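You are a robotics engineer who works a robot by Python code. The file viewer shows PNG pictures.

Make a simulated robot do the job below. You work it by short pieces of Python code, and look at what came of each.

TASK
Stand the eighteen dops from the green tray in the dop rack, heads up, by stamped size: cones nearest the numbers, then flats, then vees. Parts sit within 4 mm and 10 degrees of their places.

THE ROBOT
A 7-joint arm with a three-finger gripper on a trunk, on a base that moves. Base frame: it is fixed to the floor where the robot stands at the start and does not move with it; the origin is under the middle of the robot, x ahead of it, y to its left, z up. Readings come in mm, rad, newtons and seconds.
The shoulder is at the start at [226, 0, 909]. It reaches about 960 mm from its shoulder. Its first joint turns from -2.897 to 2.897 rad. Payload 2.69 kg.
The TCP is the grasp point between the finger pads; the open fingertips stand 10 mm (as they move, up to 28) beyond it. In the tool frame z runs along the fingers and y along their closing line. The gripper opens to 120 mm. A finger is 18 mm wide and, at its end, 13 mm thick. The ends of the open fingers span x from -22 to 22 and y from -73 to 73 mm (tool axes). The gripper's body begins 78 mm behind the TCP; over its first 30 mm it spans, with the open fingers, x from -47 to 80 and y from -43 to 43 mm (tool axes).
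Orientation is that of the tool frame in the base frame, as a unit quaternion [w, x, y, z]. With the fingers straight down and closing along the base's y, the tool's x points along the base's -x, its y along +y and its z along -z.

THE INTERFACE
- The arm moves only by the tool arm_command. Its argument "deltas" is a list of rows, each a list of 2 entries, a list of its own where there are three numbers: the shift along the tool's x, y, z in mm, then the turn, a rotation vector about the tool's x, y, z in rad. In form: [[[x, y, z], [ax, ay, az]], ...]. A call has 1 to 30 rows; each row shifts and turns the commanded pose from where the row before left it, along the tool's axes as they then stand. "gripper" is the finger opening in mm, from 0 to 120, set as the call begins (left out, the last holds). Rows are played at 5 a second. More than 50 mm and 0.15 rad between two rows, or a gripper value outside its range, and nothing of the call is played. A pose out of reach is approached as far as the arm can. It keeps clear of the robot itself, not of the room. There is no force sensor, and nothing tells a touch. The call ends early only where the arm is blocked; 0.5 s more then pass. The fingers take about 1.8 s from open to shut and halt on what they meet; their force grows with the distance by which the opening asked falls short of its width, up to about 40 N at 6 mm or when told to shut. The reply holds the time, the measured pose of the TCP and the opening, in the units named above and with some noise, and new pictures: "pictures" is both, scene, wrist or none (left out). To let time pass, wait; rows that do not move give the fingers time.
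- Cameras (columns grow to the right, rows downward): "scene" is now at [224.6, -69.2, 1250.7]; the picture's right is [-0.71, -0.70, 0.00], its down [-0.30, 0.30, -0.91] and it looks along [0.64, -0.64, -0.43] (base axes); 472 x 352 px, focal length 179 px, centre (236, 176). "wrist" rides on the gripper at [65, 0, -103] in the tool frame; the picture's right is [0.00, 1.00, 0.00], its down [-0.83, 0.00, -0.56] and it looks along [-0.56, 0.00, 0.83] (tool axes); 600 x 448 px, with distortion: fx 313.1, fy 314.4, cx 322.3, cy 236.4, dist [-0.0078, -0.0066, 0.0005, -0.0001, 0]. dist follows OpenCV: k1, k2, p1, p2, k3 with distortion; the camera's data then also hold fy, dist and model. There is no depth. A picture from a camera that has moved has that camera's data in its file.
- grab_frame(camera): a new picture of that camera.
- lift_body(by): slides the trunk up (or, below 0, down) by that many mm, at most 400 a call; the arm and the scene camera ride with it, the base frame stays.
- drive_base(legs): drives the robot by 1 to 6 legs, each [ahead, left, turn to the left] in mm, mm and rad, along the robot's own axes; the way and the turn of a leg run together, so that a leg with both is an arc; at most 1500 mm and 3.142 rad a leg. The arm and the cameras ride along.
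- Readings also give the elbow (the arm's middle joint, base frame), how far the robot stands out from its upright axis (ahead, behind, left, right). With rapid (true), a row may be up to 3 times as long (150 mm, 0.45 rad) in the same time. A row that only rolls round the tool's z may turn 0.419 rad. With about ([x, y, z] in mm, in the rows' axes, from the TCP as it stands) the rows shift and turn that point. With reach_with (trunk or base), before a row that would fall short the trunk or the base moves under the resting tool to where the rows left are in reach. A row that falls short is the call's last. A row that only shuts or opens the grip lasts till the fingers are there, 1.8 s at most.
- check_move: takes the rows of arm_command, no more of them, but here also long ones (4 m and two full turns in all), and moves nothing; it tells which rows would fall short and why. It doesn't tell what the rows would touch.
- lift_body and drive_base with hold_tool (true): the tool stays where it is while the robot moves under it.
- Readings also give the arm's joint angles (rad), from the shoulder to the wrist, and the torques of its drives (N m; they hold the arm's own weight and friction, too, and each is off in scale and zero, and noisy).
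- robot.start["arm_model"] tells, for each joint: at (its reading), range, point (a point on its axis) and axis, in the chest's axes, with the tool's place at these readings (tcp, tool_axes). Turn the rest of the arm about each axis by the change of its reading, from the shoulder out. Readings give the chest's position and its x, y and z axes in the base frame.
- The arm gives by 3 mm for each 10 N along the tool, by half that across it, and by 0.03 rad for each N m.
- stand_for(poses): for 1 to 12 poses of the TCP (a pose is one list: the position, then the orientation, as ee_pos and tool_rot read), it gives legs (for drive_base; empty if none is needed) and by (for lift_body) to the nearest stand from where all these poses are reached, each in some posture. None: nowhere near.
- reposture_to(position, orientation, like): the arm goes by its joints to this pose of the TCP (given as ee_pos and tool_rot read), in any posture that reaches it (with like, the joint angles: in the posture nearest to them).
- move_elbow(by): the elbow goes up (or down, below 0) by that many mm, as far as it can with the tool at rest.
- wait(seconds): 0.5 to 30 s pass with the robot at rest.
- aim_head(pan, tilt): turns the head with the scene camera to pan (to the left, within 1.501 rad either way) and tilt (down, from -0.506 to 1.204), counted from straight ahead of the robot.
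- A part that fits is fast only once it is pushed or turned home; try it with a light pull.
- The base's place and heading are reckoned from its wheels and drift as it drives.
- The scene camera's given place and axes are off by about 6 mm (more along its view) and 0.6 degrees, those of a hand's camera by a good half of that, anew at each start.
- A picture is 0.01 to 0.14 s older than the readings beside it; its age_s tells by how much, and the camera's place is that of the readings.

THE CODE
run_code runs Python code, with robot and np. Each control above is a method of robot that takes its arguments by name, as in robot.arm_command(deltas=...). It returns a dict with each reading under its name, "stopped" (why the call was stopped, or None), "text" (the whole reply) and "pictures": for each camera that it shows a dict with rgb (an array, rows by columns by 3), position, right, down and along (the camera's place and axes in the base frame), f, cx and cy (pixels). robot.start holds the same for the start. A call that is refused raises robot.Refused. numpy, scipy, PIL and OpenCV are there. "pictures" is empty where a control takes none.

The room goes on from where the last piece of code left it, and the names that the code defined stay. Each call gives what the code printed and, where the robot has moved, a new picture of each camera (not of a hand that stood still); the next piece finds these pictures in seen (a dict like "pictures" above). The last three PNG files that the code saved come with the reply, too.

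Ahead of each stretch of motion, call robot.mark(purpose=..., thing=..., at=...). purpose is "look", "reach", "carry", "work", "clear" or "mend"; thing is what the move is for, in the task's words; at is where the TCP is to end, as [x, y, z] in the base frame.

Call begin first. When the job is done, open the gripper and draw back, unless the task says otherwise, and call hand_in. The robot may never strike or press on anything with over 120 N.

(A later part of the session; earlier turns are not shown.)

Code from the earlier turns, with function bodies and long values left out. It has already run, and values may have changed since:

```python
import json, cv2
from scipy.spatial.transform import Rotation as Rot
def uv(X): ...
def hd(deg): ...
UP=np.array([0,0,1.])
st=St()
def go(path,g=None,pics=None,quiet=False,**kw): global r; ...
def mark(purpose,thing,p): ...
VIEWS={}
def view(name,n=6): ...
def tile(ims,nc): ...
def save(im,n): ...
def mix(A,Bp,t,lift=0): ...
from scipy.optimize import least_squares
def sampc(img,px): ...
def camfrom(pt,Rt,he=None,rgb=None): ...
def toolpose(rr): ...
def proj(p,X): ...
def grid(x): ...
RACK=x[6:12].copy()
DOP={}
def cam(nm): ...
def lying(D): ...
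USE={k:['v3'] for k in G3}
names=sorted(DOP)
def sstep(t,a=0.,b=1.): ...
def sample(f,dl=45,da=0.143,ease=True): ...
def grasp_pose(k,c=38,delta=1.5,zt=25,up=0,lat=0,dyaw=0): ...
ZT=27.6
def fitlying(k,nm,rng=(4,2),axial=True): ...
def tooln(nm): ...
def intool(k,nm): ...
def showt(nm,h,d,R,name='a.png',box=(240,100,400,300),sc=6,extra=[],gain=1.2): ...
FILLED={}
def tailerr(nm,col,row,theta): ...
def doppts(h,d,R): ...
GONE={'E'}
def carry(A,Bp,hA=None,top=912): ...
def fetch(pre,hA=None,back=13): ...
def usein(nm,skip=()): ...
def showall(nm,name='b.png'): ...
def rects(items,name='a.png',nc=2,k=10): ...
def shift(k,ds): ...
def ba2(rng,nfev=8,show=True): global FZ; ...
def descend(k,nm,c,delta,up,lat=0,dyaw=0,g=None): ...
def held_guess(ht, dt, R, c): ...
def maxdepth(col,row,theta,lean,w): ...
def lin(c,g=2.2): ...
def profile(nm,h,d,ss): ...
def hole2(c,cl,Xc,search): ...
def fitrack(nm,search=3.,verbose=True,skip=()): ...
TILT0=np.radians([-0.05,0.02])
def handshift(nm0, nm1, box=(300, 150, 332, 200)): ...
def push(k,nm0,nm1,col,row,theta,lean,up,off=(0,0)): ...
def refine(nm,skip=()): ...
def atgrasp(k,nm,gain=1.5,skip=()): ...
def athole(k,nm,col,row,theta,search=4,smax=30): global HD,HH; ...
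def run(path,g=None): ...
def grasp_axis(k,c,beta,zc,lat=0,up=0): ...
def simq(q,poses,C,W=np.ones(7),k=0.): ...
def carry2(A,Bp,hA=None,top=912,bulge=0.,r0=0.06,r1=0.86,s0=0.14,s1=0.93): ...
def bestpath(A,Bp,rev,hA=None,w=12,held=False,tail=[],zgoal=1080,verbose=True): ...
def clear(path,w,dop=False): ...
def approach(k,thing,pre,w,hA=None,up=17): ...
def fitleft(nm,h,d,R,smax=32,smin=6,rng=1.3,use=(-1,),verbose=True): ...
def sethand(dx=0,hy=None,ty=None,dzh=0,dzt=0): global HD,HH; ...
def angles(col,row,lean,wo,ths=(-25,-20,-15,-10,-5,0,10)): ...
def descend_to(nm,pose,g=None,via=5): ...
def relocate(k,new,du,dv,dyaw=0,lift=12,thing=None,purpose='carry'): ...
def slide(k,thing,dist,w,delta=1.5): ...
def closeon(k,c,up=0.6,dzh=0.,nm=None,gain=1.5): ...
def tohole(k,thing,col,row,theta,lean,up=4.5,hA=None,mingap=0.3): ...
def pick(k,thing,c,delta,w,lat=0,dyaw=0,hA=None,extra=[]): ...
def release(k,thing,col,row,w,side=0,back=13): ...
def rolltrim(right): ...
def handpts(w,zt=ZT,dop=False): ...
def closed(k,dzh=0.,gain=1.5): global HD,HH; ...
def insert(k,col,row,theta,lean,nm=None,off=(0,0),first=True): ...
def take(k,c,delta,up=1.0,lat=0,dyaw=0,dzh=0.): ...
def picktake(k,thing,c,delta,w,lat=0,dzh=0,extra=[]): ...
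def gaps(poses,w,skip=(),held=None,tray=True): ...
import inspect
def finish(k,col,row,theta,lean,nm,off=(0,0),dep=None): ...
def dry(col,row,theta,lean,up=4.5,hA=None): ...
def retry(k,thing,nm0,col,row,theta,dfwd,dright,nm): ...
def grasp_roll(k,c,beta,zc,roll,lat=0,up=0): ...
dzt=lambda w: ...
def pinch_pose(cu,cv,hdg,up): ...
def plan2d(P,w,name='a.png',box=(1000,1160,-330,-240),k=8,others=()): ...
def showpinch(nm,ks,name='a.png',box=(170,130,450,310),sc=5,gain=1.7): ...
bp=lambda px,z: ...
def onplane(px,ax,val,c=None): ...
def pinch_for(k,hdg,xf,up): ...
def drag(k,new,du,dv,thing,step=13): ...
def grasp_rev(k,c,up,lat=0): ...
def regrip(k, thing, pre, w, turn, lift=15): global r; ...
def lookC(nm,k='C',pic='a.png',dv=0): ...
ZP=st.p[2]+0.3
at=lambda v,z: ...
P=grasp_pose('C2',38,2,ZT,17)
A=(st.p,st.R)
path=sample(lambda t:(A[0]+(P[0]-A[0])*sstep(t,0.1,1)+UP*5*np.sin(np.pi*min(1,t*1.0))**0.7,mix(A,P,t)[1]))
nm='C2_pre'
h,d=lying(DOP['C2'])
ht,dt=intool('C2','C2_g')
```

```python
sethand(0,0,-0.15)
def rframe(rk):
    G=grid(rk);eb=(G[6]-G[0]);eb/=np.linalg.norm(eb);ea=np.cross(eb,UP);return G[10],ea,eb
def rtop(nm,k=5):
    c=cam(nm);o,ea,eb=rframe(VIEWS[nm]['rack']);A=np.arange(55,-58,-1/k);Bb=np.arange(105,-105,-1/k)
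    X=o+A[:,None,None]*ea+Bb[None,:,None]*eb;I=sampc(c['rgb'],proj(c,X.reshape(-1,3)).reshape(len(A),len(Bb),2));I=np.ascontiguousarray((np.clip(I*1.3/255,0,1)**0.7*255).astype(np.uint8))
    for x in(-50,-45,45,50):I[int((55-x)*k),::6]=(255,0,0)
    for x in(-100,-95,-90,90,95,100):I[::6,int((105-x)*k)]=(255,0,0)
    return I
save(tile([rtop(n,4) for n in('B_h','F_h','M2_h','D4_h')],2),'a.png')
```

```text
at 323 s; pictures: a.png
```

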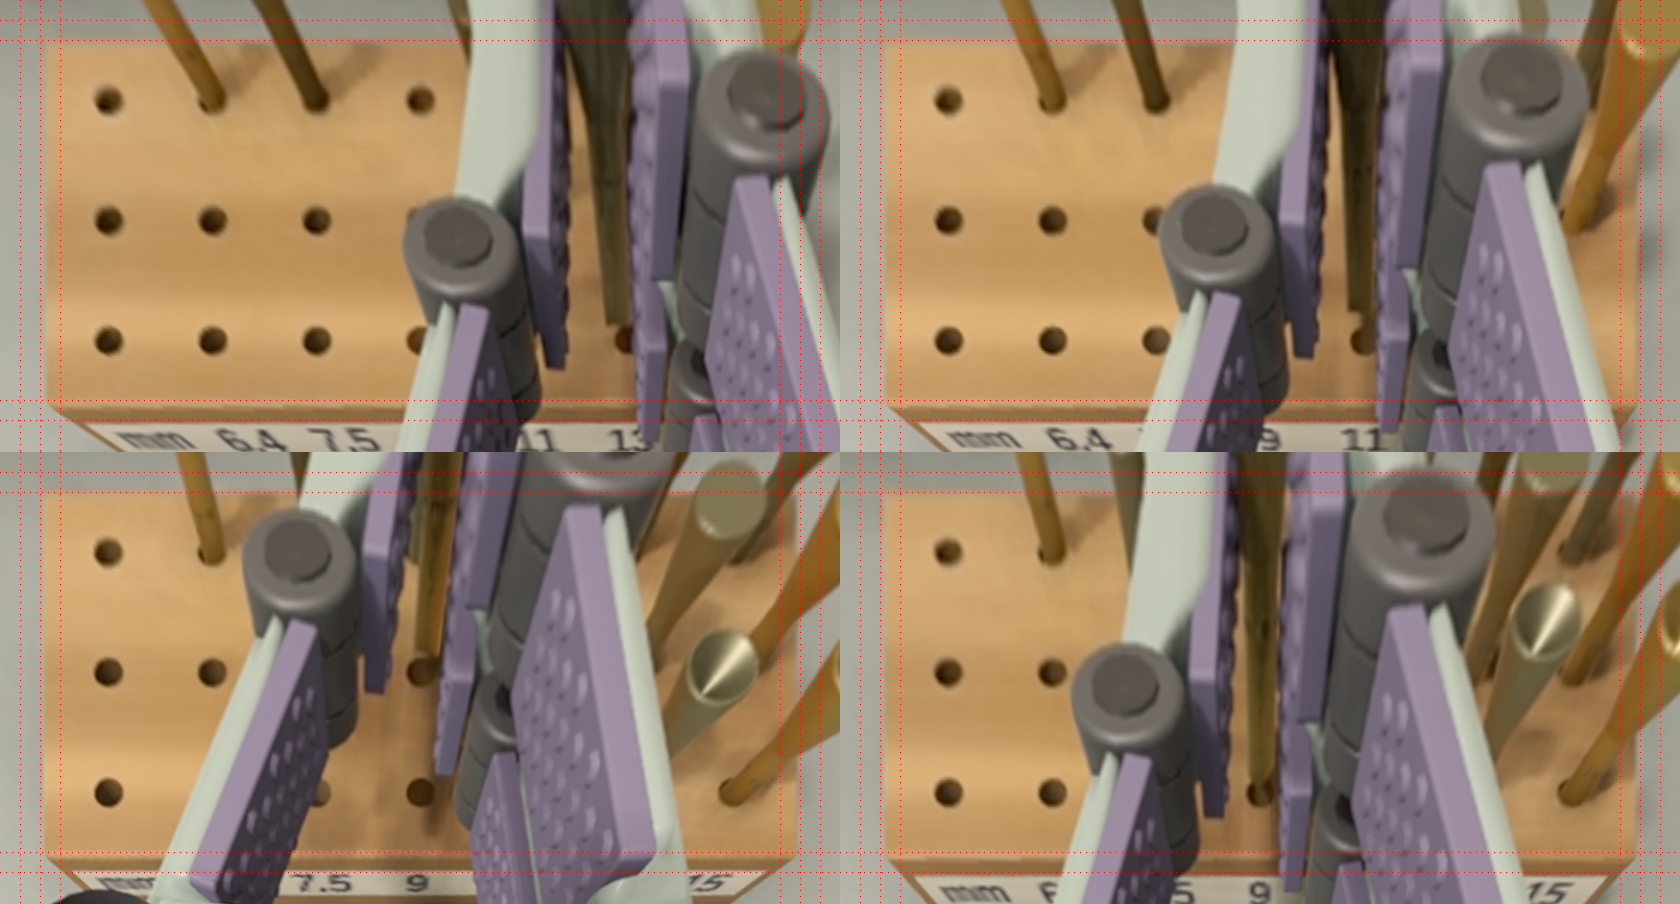

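```python
AF=-46.5;KF=5;ZS=np.arange(1,-22,-1/KF);BS=np.arange(98,-98,-1/KF)
def rfront(c,rk,af=None):
    o,ea,eb=rframe(rk);X=o+ea*(AF if af is None else af)+ZS[:,None,None]*UP+BS[None,:,None]*eb;px=proj(c,X.reshape(-1,3)).reshape(len(ZS),len(BS),2)
    I=sampc(c['rgb'],px);I[(px[...,0]<2)|(px[...,0]>597)|(px[...,1]>380)]=0;return I
vs=['B_h','B_m','B_j','B_o','F_h','F_o','M2_h','M2_o','H_h','H_o','D4_h','D4_o','L_h','K_h']
ims=[]
for n in vs:
    I=np.ascontiguousarray((np.clip(rfront(cam(n),VIEWS[n]['rack'])*1.4/255,0,1)**0.8*255).astype(np.uint8));I[::25,::5]=(255,0,0);I[::4,(np.arange(-3,4)*26+98)*KF]=(0,0,255);cv2.putText(I,n,(0,110),0,0.5,(255,255,0),1);ims.append(I)
save(tile(ims,2),'a.png')
```

```text
at 323 s; pictures: a.png
```

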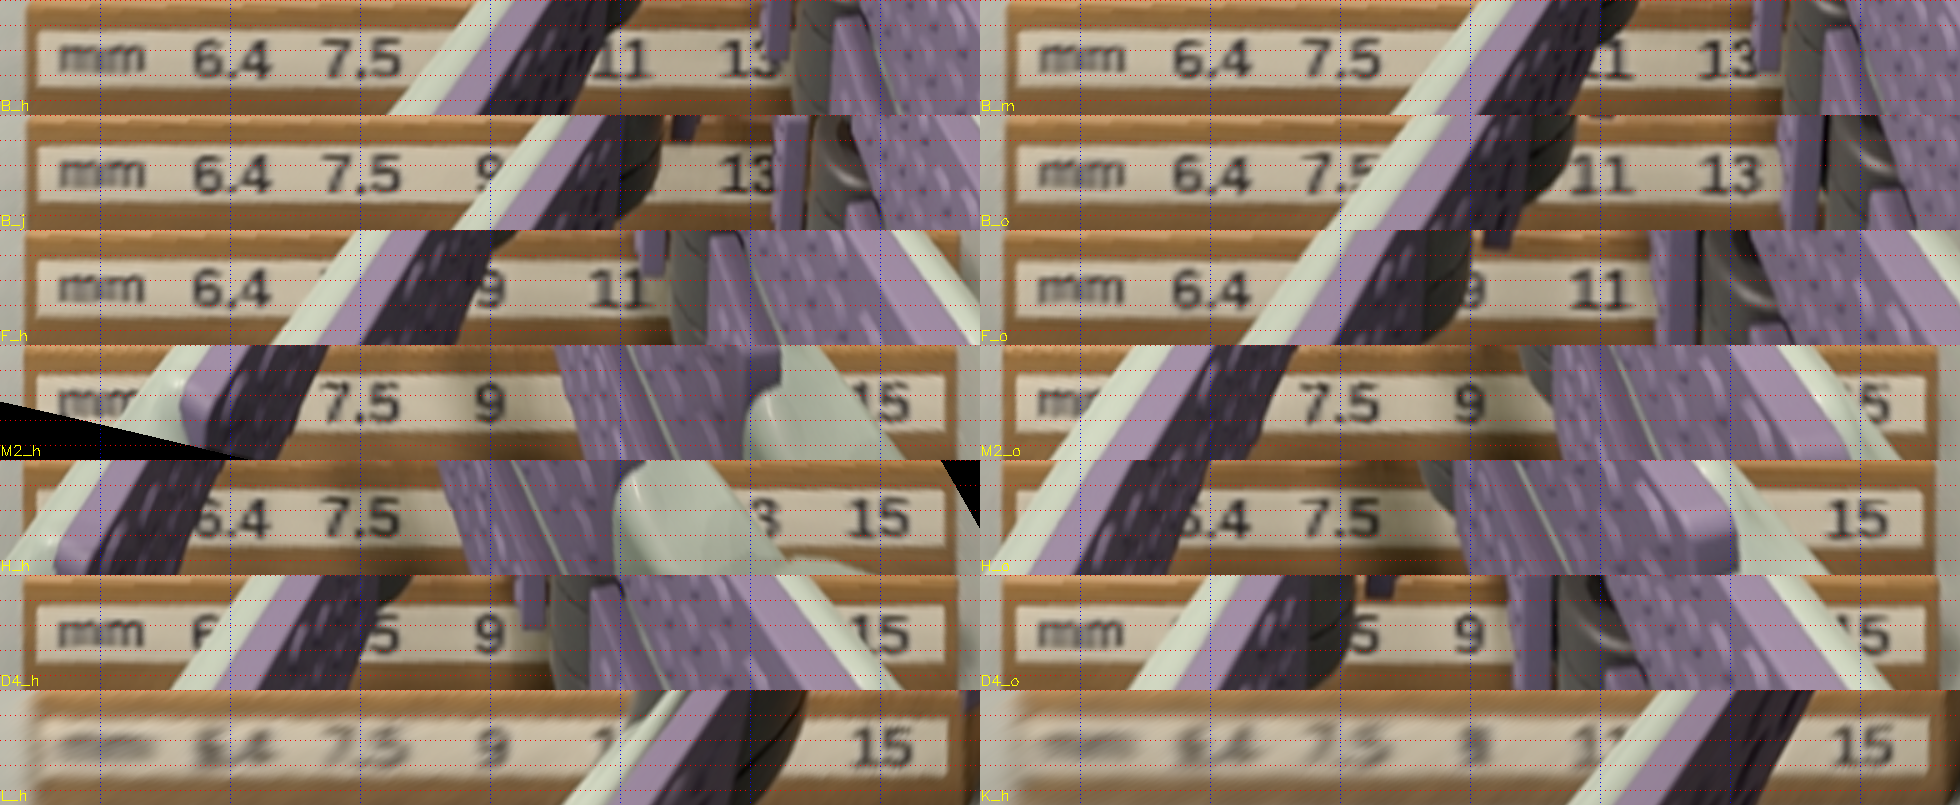

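```python
def gray(I):return I.mean(2).astype(np.float32)
def lpatch(I,j,m=0):
    x=int((98-(j-3)*26)*KF);y=int(12*KF);return I[max(y-24-m,0):y+24+m,x-50-m:x+50+m]
TPL={j:lpatch(gray(rfront(cam(n),VIEWS[n]['rack'])),j).copy() for j,n in{6:'B_h',5:'B_h',4:'B_j',3:'D4_o',2:'F_o',1:'B_o',0:'H_o'}.items()}
def labels(c,rk,m=20):
    I=gray(rfront(c,rk));o,ea,eb=rframe(rk);out={}
    for j,T in TPL.items():
        S=cv2.matchTemplate(lpatch(I,j,m),T,cv2.TM_CCOEFF_NORMED);y,x=np.unravel_index(S.argmax(),S.shape)
        if S.max()<0.9 or not(0<y<S.shape[0]-1 and 0<x<S.shape[1]-1):continue
        sp=lambda a_,b_,c_:0.5*(a_-c_)/(a_-2*b_+c_);dx=x+sp(*S[y,x-1:x+2])-m;dy=y+sp(*S[y-1:y+2,x])-m
        out[j]=proj(c,o+ea*AF+eb*((j-3)*26-dx/KF)+UP*(-11-dy/KF))[0]
    return out
obs=[(n,labels(cam(n),VIEWS[n]['rack'])) for n in VIEWS if 'rack' in VIEWS[n] and n[0] not in 'HD']
def lpt(rk,j,L):o,ea,eb=rframe(rk);return o+ea*(AF+L[0])+eb*((j-3)*26+L[1+j])+UP*(-11+L[8+j])
f=lambda L:np.r_[np.concatenate([proj(cam(n),lpt(VIEWS[n]['rack'],j,L))[0]-q for n,o_ in obs for j,q in o_.items()])/0.15,L/1.0]
so=least_squares(f,np.zeros(15),loss='soft_l1');LAB=so.x;print(LAB.round(2),len(so.fun)//2,'rms px',np.sqrt(np.median((so.fun[:-15]*0.15)**2)),[sum(j in o_ for n,o_ in obs) for j in range(7)])
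def fitrack(nm,search=3.,verbose=True,skip=()):
    VIEWS[nm]['d']=np.zeros(6);c=cam(nm);cl=lin(c);G=grid(RACK);idx=[];px=[];wt=[]
    for k in range(21):
        if k in FILLED or k in skip:continue
        q=proj(c,G[k])[0]
        if not(8<q[0]<592 and 8<q[1]<380):continue
        o=hole2(c,cl,G[k],search)
        if o is not None:idx.append(k);px.append(proj(c,o[0])[0]);wt.append(o[1]**2)
    lb=labels(c,RACK);px=np.array(px).reshape(-1,2);wt=np.array(wt).reshape(-1,1);pt,Rt=toolpose(VIEWS[nm]['r']);x0=np.r_[RACK[:4],0,0]
    def mk(x):
        Rr=cv2.Rodrigues(np.r_[x[4:6],0])[0]@Rt;return camfrom(pt,Rr),Rr
    def f(x):
        cc=mk(x)[0];rk=np.r_[x[:4],26,30];o=[((proj(cc,grid(rk)[idx])-px)*wt/0.1).ravel()] if idx else []
        o+=[(proj(cc,lpt(rk,j,LAB))[0]-q)/0.17 for j,q in lb.items()]
        return np.concatenate(o+[(x[4:6]-TILT0)/0.0012,[(x[3]-x0[3])/0.004,(x[2]-825.6)/0.7],(x[:2]-x0[:2])/3])
    so=least_squares(f,x0,x_scale='jac',loss='soft_l1');x=so.x;RACK[:4]=x[:4];VIEWS[nm]['d']=np.r_[0,0,0,Rot.from_matrix(Rt.T@mk(x)[1]).as_rotvec()];VIEWS[nm]['rack']=RACK.copy()
    sd=np.sqrt(np.diag(np.linalg.inv(so.jac.T@so.jac)))
    if verbose or len(idx)+len(lb)<3:print('rack',uv(x[:3])[0].round(2),'yaw %.2f'%np.degrees(x[3]),'holes',idx,'labels',list(lb),'rms %.2f'%np.sqrt(np.mean(so.fun[:2*len(idx)+2*len(lb)]**2)),'sd',sd[:3].round(2))
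    return idx,px
RK=RACK.copy();FS=dict(FILLED)
for n,sk in(('H_h',()),('H_h',(13,20)),('D4_h',()),('D4_h',(5,6,12,13,20)),('M2_h',()),('M2_h',(6,12,13,20,10))):
    keep=(VIEWS[n]['rack'].copy(),VIEWS[n]['d'].copy());FILLED={k:v for k,v in FS.items() if k not in(3,10 if n[0]=='M' else -1)};RACK[:]=keep[0];pt,Rt=tooln(n);o0=Rt.T@(grid(keep[0])[11]-pt);fitrack(n,2,skip=sk);pt,Rt=tooln(n);print('   hole in tool, change',(Rt.T@(grid(RACK)[11]-pt)-o0).round(2));VIEWS[n]['rack'],VIEWS[n]['d']=keep
RACK[:]=RK;FILLED=FS;angles(5,1,2,10.5,(-15,-10,-5,0,5))
```

```text
[ 0.36 -0.57  0.1   0.02  0.    0.29  0.42  0.49 -0.45 -0.27 -0.18 -0.   -0.39 -0.39 -0.39] 111 rms px 0.06055639805249673 [18, 6, 3, 0, 17, 26, 34]
rack [1156.29  -23.78  825.6 ] yaw -1.91 holes [4, 13, 20] labels [0] rms 0.44 sd [0.08 0.08 0.07]
   hole in tool, change [ 0.1   0.03 -0.13]
rack [1156.16  -23.73  825.77] yaw -1.84 holes [4] labels [0] rms 0.06 sd [0.11 0.1  0.17]
   hole in tool, change [ 0.26 -0.05 -0.31]
rack [1155.78  -24.08  826.97] yaw -1.97 holes [3, 5, 6, 12, 13, 20] labels [6, 3] rms 0.61 sd [0.17 0.06 0.17]
   hole in tool, change [-0.06  0.   -0.06]
rack [1155.67  -24.16  827.04] yaw -2.15 holes [3] labels [6, 3] rms 0.35 sd [0.23 0.09 0.21]
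   hole in tool, change [-0.09  0.13 -0.15]
rack [1156.31  -23.93  825.21] yaw -1.84 holes [3, 6, 10, 12, 13, 20] labels [4] rms 0.48 sd [0.09 0.06 0.11]
   hole in tool, change [-0.05 -0.01  0.  ]
rack [1156.47  -23.93  825.02] yaw -1.86 holes [3] labels [4] rms 0.14 sd [0.21 0.12 0.28]
   hole in tool, change [-0.27  0.01  0.15]
-15 {'hole11': 6.0} {'hole11': 4.3} q6 -1.87
-10 {'hole11': 5.9} {'hole11': 4.0} q6 -1.81
-5 {'hole11': 6.0} {'hole11': 4.1} q6 -1.73
0 {'hole11': 6.0} {'hole11': 4.1} q6 -1.65
5 {'hole11': 5.8} {'hole11': 3.9} q6 -1.56
at 323 s; pictures: none, as the robot has not moved
```

```python
exec(inspect.getsource(labels).replace('S.max()<0.9 ','S.max()<0.86 '))
tohole('C2','6.4 flat dop',5,1,-4,2)
```

```text
path: bulge -0.2 (0.06, 0.86, 0.14, 0.93) rows 14 elbow z 1043..1108 end 1043 joint margin 0.27 [ 0.21  1.68 -2.06  1.91  0.09 -1.72 -1.06]
lowest z: mid 849 end [841. 833. 830. 815.]  max u 1213
max depth 16.7 {'hole1': 1.1, 'hole2': 2.3, 'hole0': 3.2, 'hole11': 6.0, 'hole3': 5.1}
t 326.8 stop None uvz [1132.7   30.9  874.8] err [0.4 0.1 3.6] fk [ 0.9 -1.4  2.6] rot [-0.09  0.27  0.2 ] w 6.3
   q [0.225, 1.712, -2.028, 1.93, 0.119, -1.712, -1.079] elbow [ 904. -276. 1051.] trunk [-596.0, 17.0] tq [0.08, 18.2, 9.29, -0.94, -1.48, -0.67, -0.13]
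rack [1155.92  -24.04  825.68] yaw -1.96 holes [5, 12] labels [1] rms 0.03 sd [0.1  0.08 0.15]
side fit: inliers 22/24 head [11.22  0.27 25.93] tail [-38.76  -0.02  27.33]
tail - hole: fwd 0.16 right -0.42 up 8.30   lean fwd 1.8 right 0.3
at 327 s; pictures: scene, wrist, a.png
```

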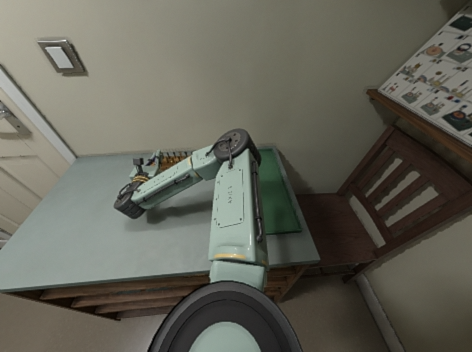

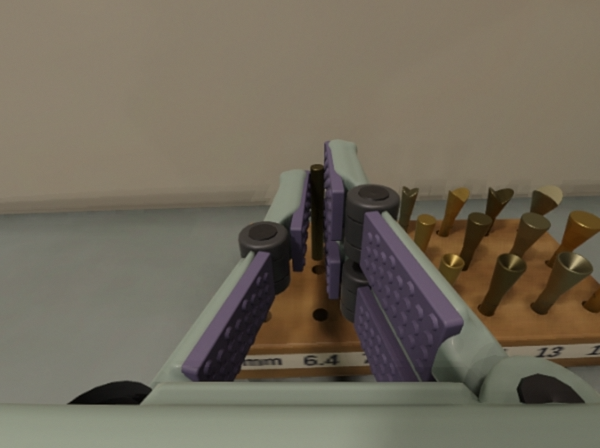

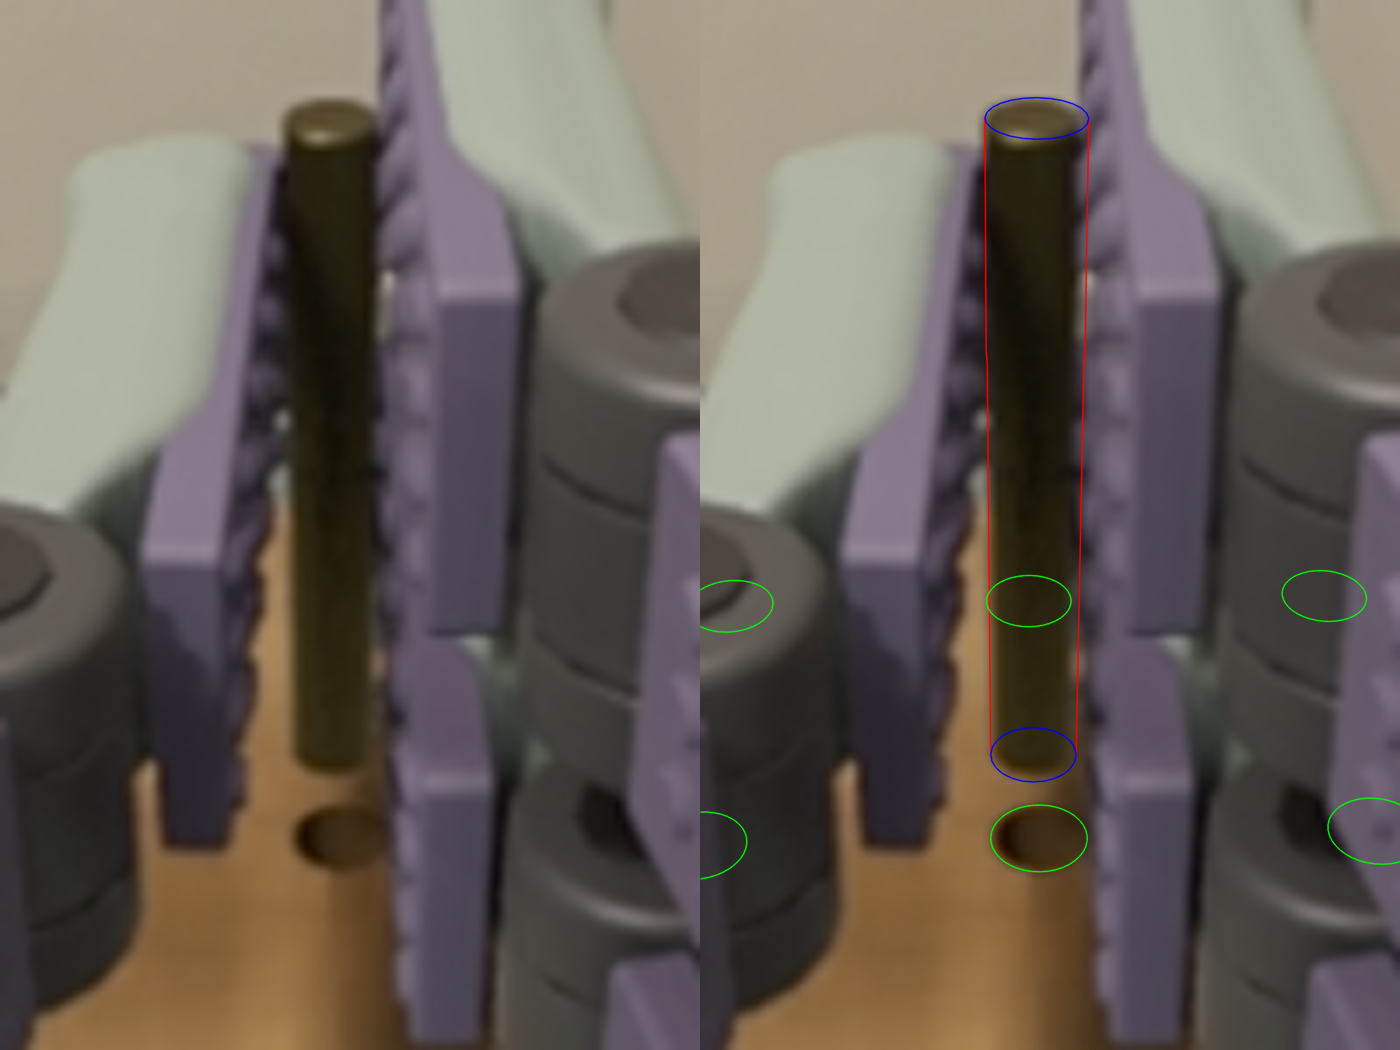

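```python
sethand(0,0,-0.1,0.1,0.3)
go([(st.p-UP*5.0+hd(-94)*0.3,st.R)],quiet=True);view('C2_m',6);fitrack('C2_m',1.5);e=tailerr('C2_m',5,1,-4)
if e[2]>0.3 and insert('C2',5,1,-4,2,nm='C2_m',off=(0.25,0),first=False): release('C2','6.4 flat dop',5,1,10.5,side=0)
```

```text
rack [1155.82  -23.99  825.26] yaw -1.94 holes [5] labels [5, 1] rms 0.78 sd [0.1  0.11 0.17]
tail - hole: fwd 0.54 right 0.71 up 2.99   lean fwd 1.5 right 0.1
tail - hole: fwd 0.35 right -0.12 up 2.39   lean fwd 1.6 right 1.0
tail - hole: fwd -0.07 right -0.20 up -4.53   lean fwd 1.6 right 0.9
tail - hole: fwd -0.03 right -0.76 up -9.90   lean fwd 1.5 right 0.8
slip (0.0, 0.0, 1.0) rack [1156.5  -23.6  825.3] -1.99
t 329.6 stop None uvz [1133.1   30.6  855.7] err [0.6 0.4 1.9] fk [ 0.4 -0.1  2. ] rot [-0.07  0.28 -0.18] w 6.3
   q [0.213, 1.677, -2.053, 1.909, 0.087, -1.717, -1.052] elbow [ 903. -274. 1041.] trunk [-596.0, 17.0] tq [-1.48, 17.91, 9.42, -0.87, -1.81, -0.41, 0.06]
t 331.2 stop None uvz [1110.    33.5  881.1] err [-0.5  1.7  3.3] fk [-0.5  2.5  2.9] rot [ 0.03  0.18 -0.13] w 10.0
   q [0.216, 1.721, -2.012, 1.99, 0.136, -1.775, -1.068] elbow [ 905. -272. 1058.] trunk [-596.0, 17.0] tq [0.26, 18.21, 9.99, -0.91, -1.59, -0.68, -0.11]
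rack [1155.95  -22.95  825.67] yaw -1.93 holes [5] labels [1, 0] rms 0.36 sd [0.13 0.13 0.19]
at 331 s; pictures: scene, wrist, b.png, a.png
```

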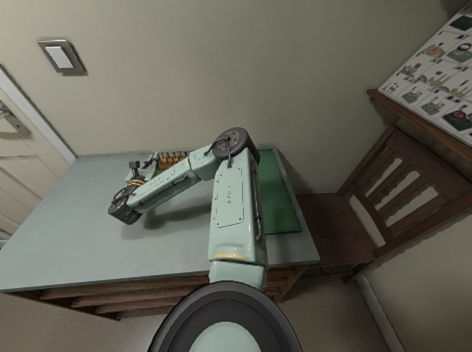

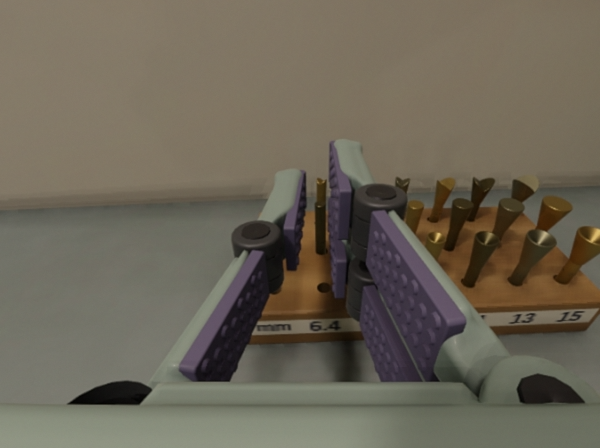

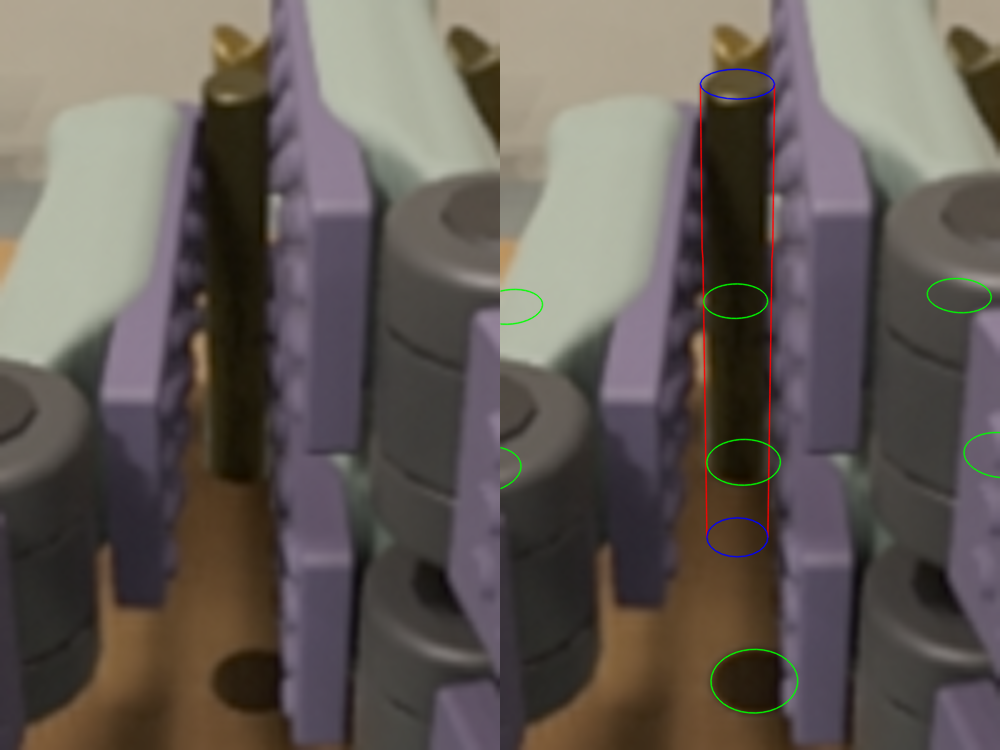

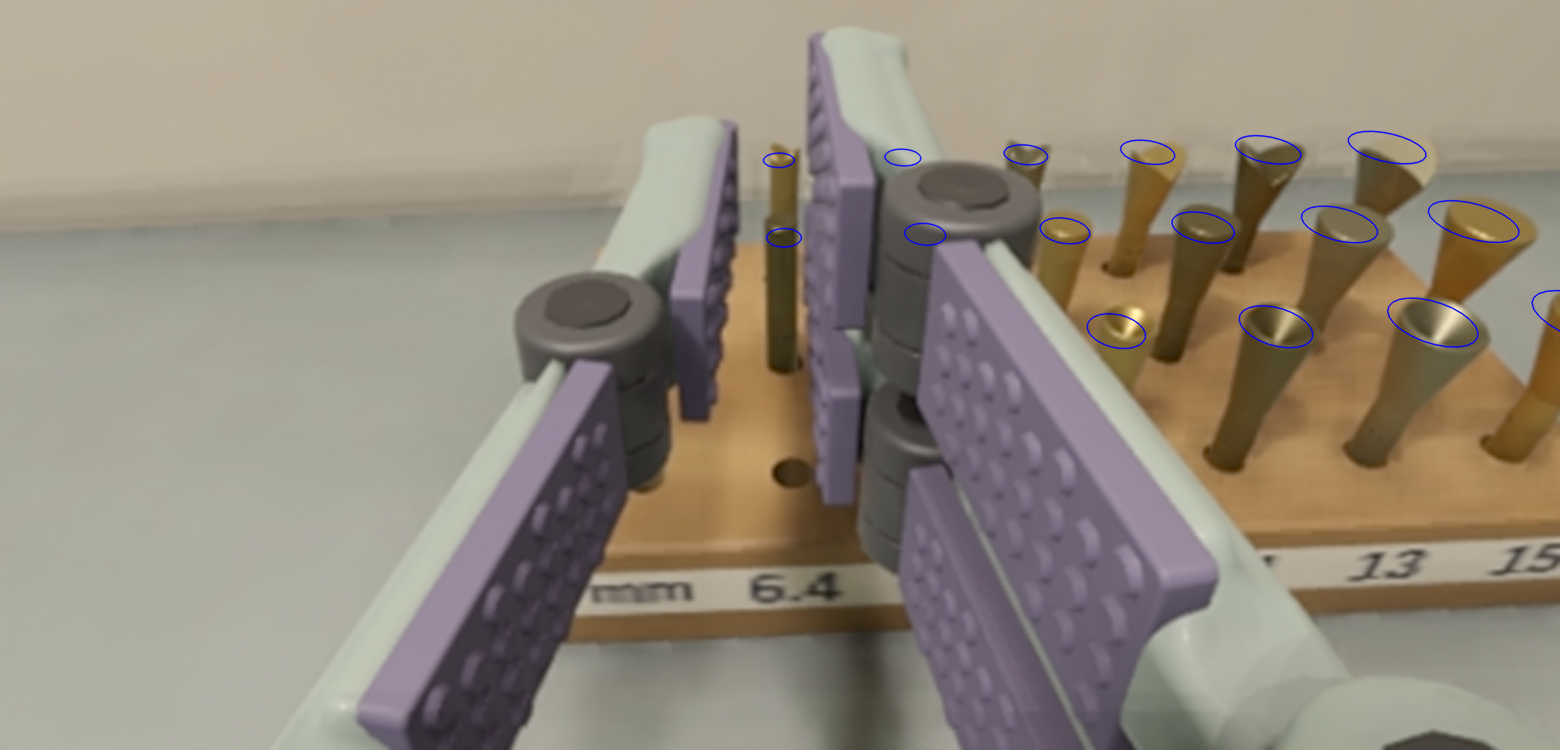

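```python
exec(inspect.getsource(bestpath).replace('hA,912,','hA,922,'))
picktake('I','7.5 cone dop',38,1.5,14)
```

```text
{'I': 3.3}
path: bulge 0.2 (0.06, 0.7, 0.25, 0.93) rows 37 elbow z 912..1093 end 912 joint margin -0.12 [ 1.    1.23 -1.13  1.94  1.35 -2.09  1.96]
lowest z: mid 866 end [860. 853. 838. 820.]  max u 1142
{}
t 339.3 stop None uvz [1004.7 -295.5  847.1] err [-0.9  1.4 -1.3] fk [ 0.4  2.4 -0.9] rot [-0.15 -0.12  0.04] w 14.1
   q [1.121, 1.724, -1.506, 1.936, 1.71, -1.587, 1.986] elbow [ 735. -533. 1073.] trunk [-596.0, 17.0] tq [-0.28, 15.96, 10.71, -0.47, 0.03, 0.08, -0.13]
landmarks I
FZ 802.25 he [-3.84  1.31  0.98] [-0.02  0.47 -0.23]
view fix [ 1.19 -0.28  0.18]
moved 0.05 seen True
t 340.0 stop None uvz [1006.7 -298.   831. ] err [ 1.2 -0.8 -0.1] fk [ 1.1  1.2 -0.5] rot [-0.15 -0.12  0.04] w 14.1
   q [1.121, 1.705, -1.543, 1.939, 1.681, -1.559, 1.984] elbow [ 736. -535. 1068.] trunk [-596.0, 17.0] tq [0.15, 16.66, 10.6, -1.05, 0.19, -0.03, -0.05]
landmarks I
in tool: head [12.67 -2.08 24.58] tail [-37.29  -2.03  26.56] tips above floor [0.45 1.67]
t 341.7 stop None uvz [1004.2 -298.6  833.1] err [ 0.6 -0.5  2. ] fk [ 0.7  1.7 -0.5] rot [-0.15 -0.12  0.04] w 7.2
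   q [1.127, 1.705, -1.541, 1.948, 1.681, -1.559, 1.986] elbow [ 735. -538. 1070.] trunk [-596.0, 17.0] tq [0.23, 16.1, 11.05, -0.95, 0.02, 0.03, -0.1]
landmarks 
in tool: head [11.96  1.28 25.58] tail [-38.     1.3   27.56] tips above floor [1.43 2.65]
hand guess [11.96 -0.15 25.43] [-37.99   0.53  27.41]
at 342 s; pictures: scene, wrist, b.png, c.png, a.png
```

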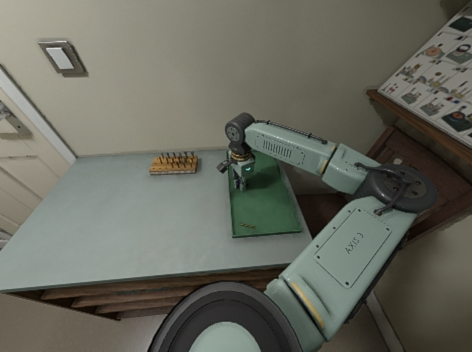

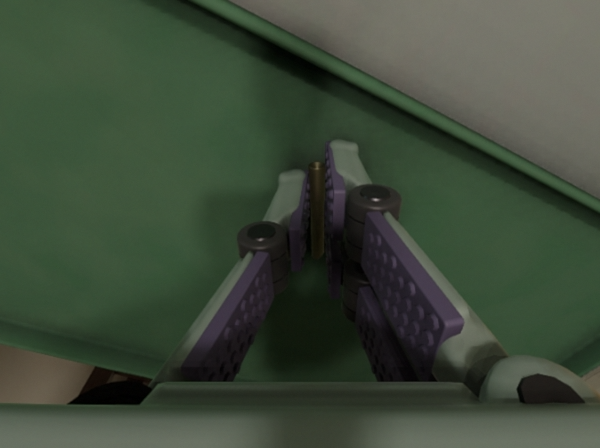

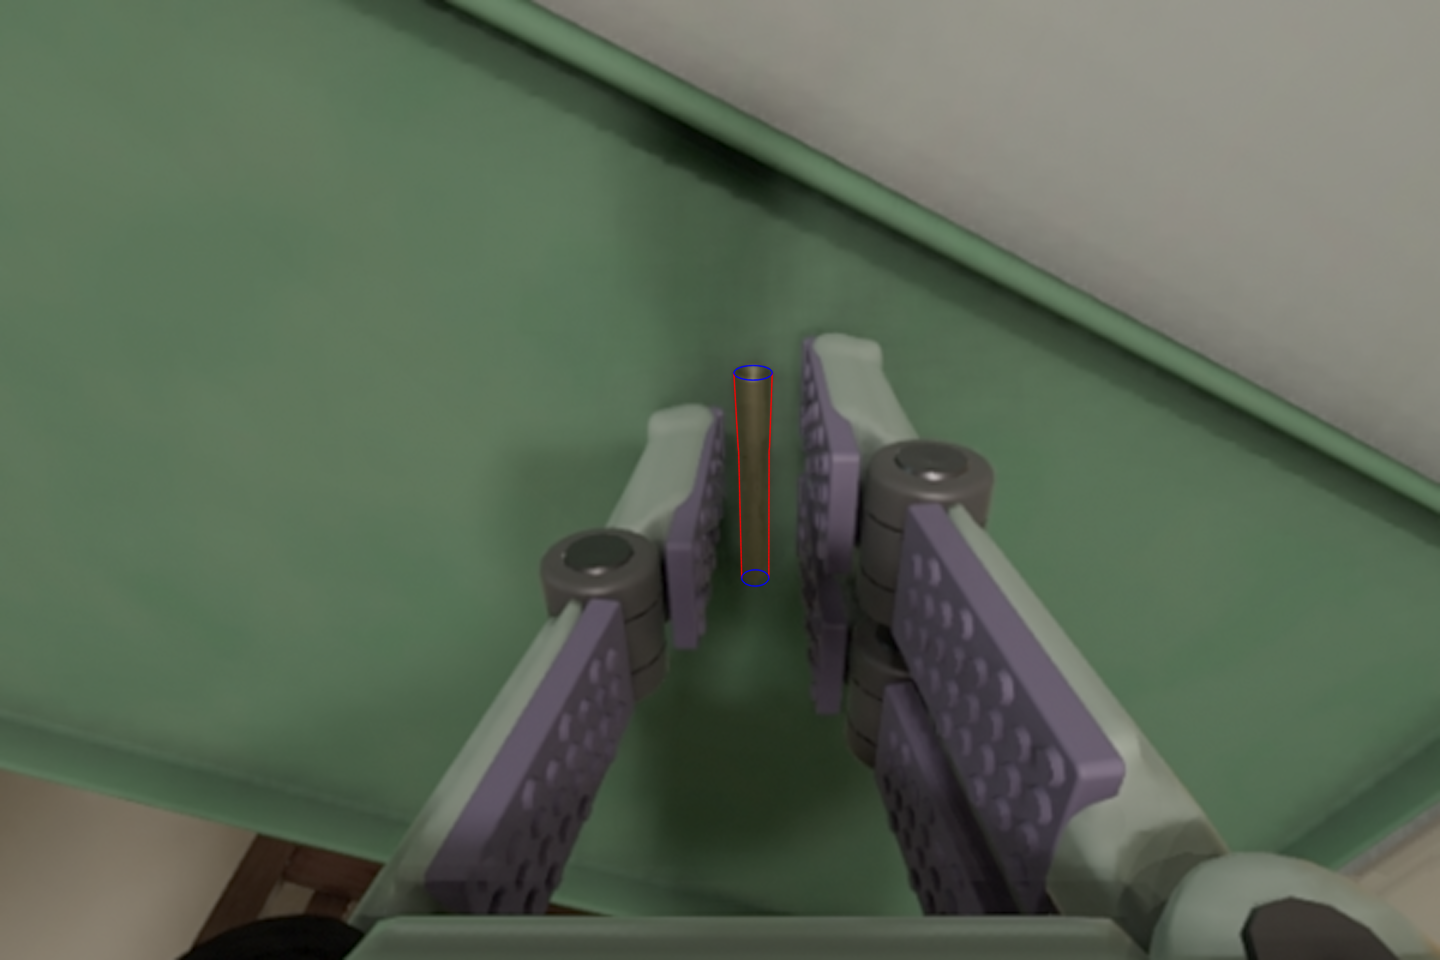

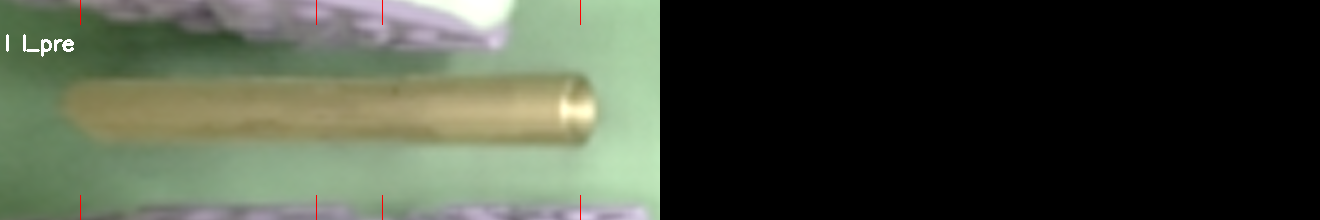

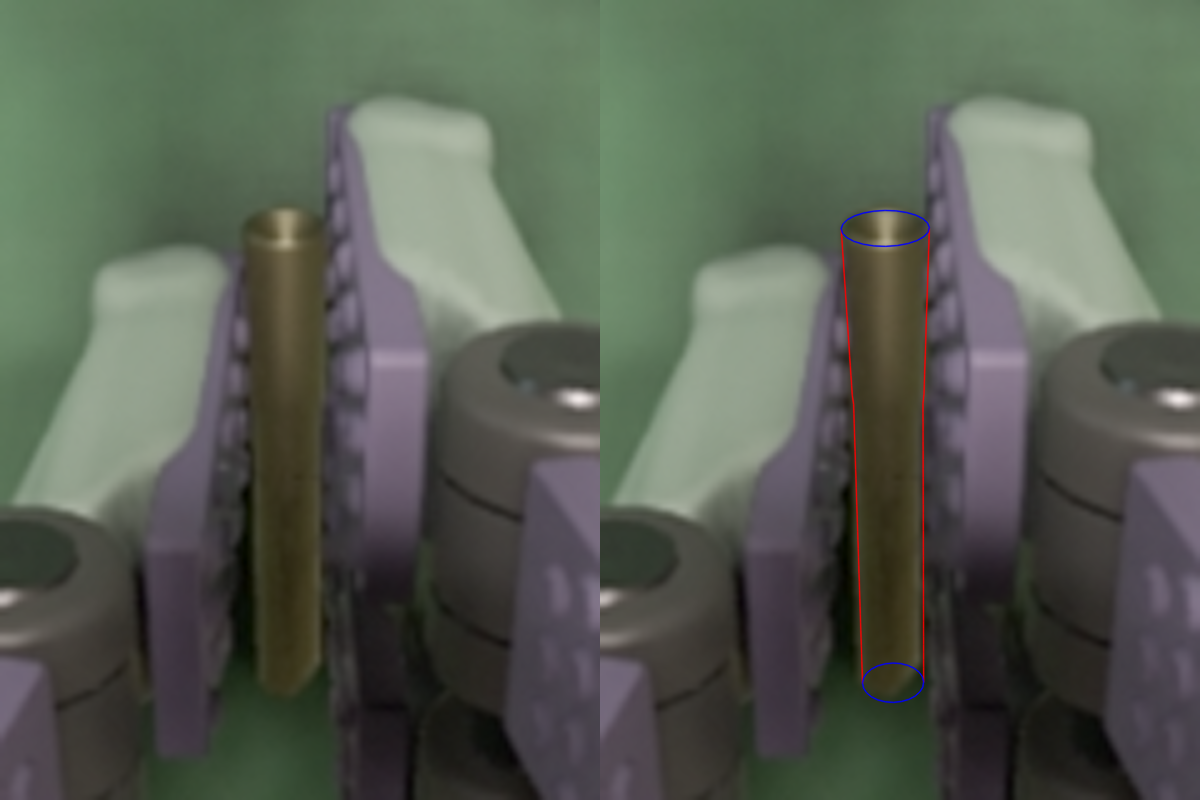

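```python
sethand(0.2,-0.2,0.2,-0.35,-0.35);angles(4,0,2,11.5,(-8,-3,0));tohole('I','7.5 cone dop',4,0,-3,2,mingap=3)
```

```text
-8 {'hole3': 4.7} {'hole3': 2.8} q6 -1.85
-3 {'hole3': 4.8} {'hole3': 2.9} q6 -1.76
0 {'hole3': 4.8} {'hole3': 3.0} q6 -1.71
path: bulge 0.2 (0.06, 0.7, 0.25, 0.93) rows 37 elbow z 1064..1151 end 1082 joint margin 0.20 [ 0.22  1.8  -2.15  2.05  0.16 -1.75 -0.91]
lowest z: mid 852 end [839. 832. 828. 813.]  max u 1134
max depth 15.6 {'hole3': 4.8}
t 350.4 stop None uvz [1103.3    5.9  870.9] err [0.6 0.7 1. ] fk [-0.4  1.2  0.7] rot [0.02 0.22 0.18] w 7.2
   q [0.284, 1.751, -2.053, 2.072, 0.119, -1.758, -1.026] elbow [ 897. -299. 1065.] trunk [-596.0, 17.0] tq [0.29, 17.62, 9.35, -0.54, -1.54, -0.69, -0.01]
rack [1155.49  -22.38  825.61] yaw -1.85 holes [6, 13, 20] labels [0] rms 0.32 sd [0.11 0.07 0.09]
side fit: inliers 24/24 head [12.16  0.11 25.07] tail [-37.79   0.13  27.06]
tail - hole: fwd 0.64 right -0.62 up 5.50   lean fwd 1.9 right 0.5
at 350 s; pictures: scene, wrist, a.png
```

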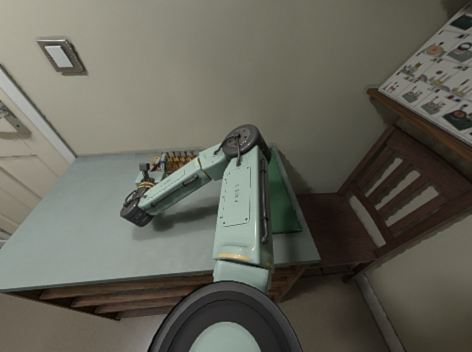

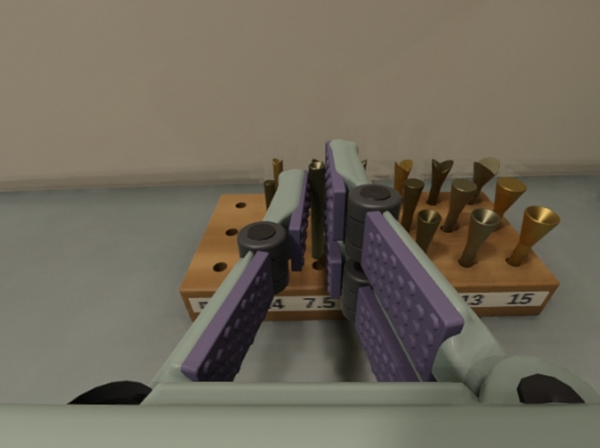

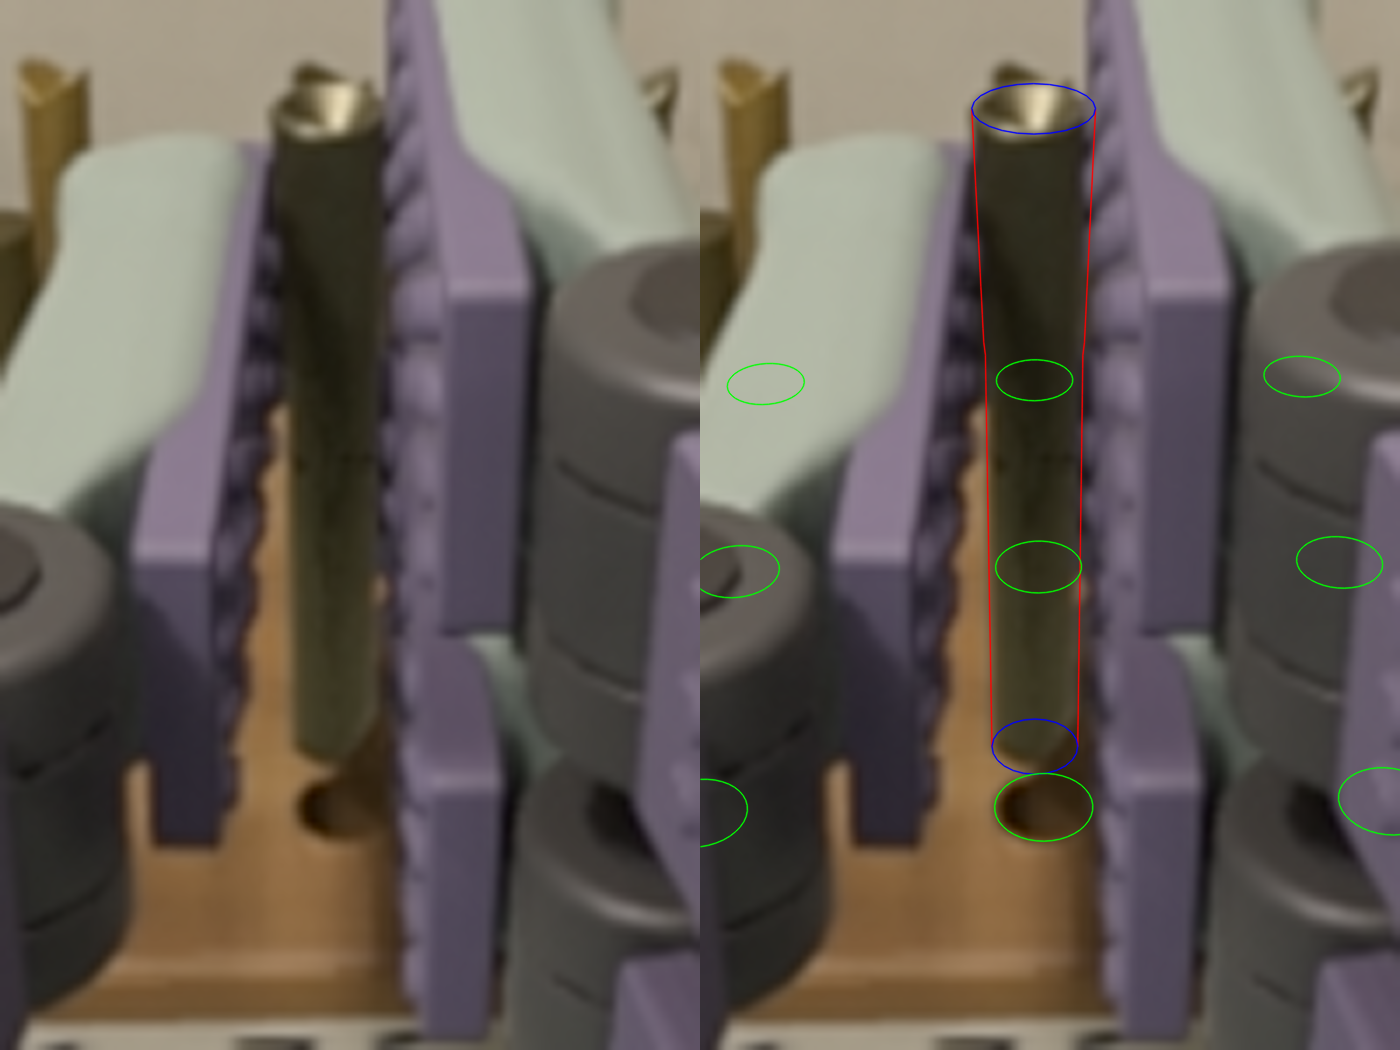

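```python
sethand(0,-0.15,0.15,0,0.2)
if insert('I',4,0,-3,2,off=(0.25,0.2)): release('I','7.5 cone dop',4,0,11.5,side=-0.3)
```

```text
tail - hole: fwd 0.66 right 0.31 up 0.82   lean fwd 1.7 right 0.1
tail - hole: fwd 0.67 right 0.15 up 0.02   lean fwd 1.2 right 0.2
CHECK (0.0, 0.0, 1.0)
t 351.5 stop None uvz [1102.4    4.9  864.7] err [0.4 0.2 4.6] fk [1.  0.2 5.6] rot [-0.06  0.55  0.18] w 7.2
   q [0.279, 1.737, -2.068, 2.063, 0.098, -1.765, -1.018] elbow [ 899. -295. 1061.] trunk [-596.0, 17.0] tq [-1.08, 14.16, 6.49, -0.28, -0.14, 0.01, -0.06]
at 352 s; pictures: scene, wrist, a.png
```

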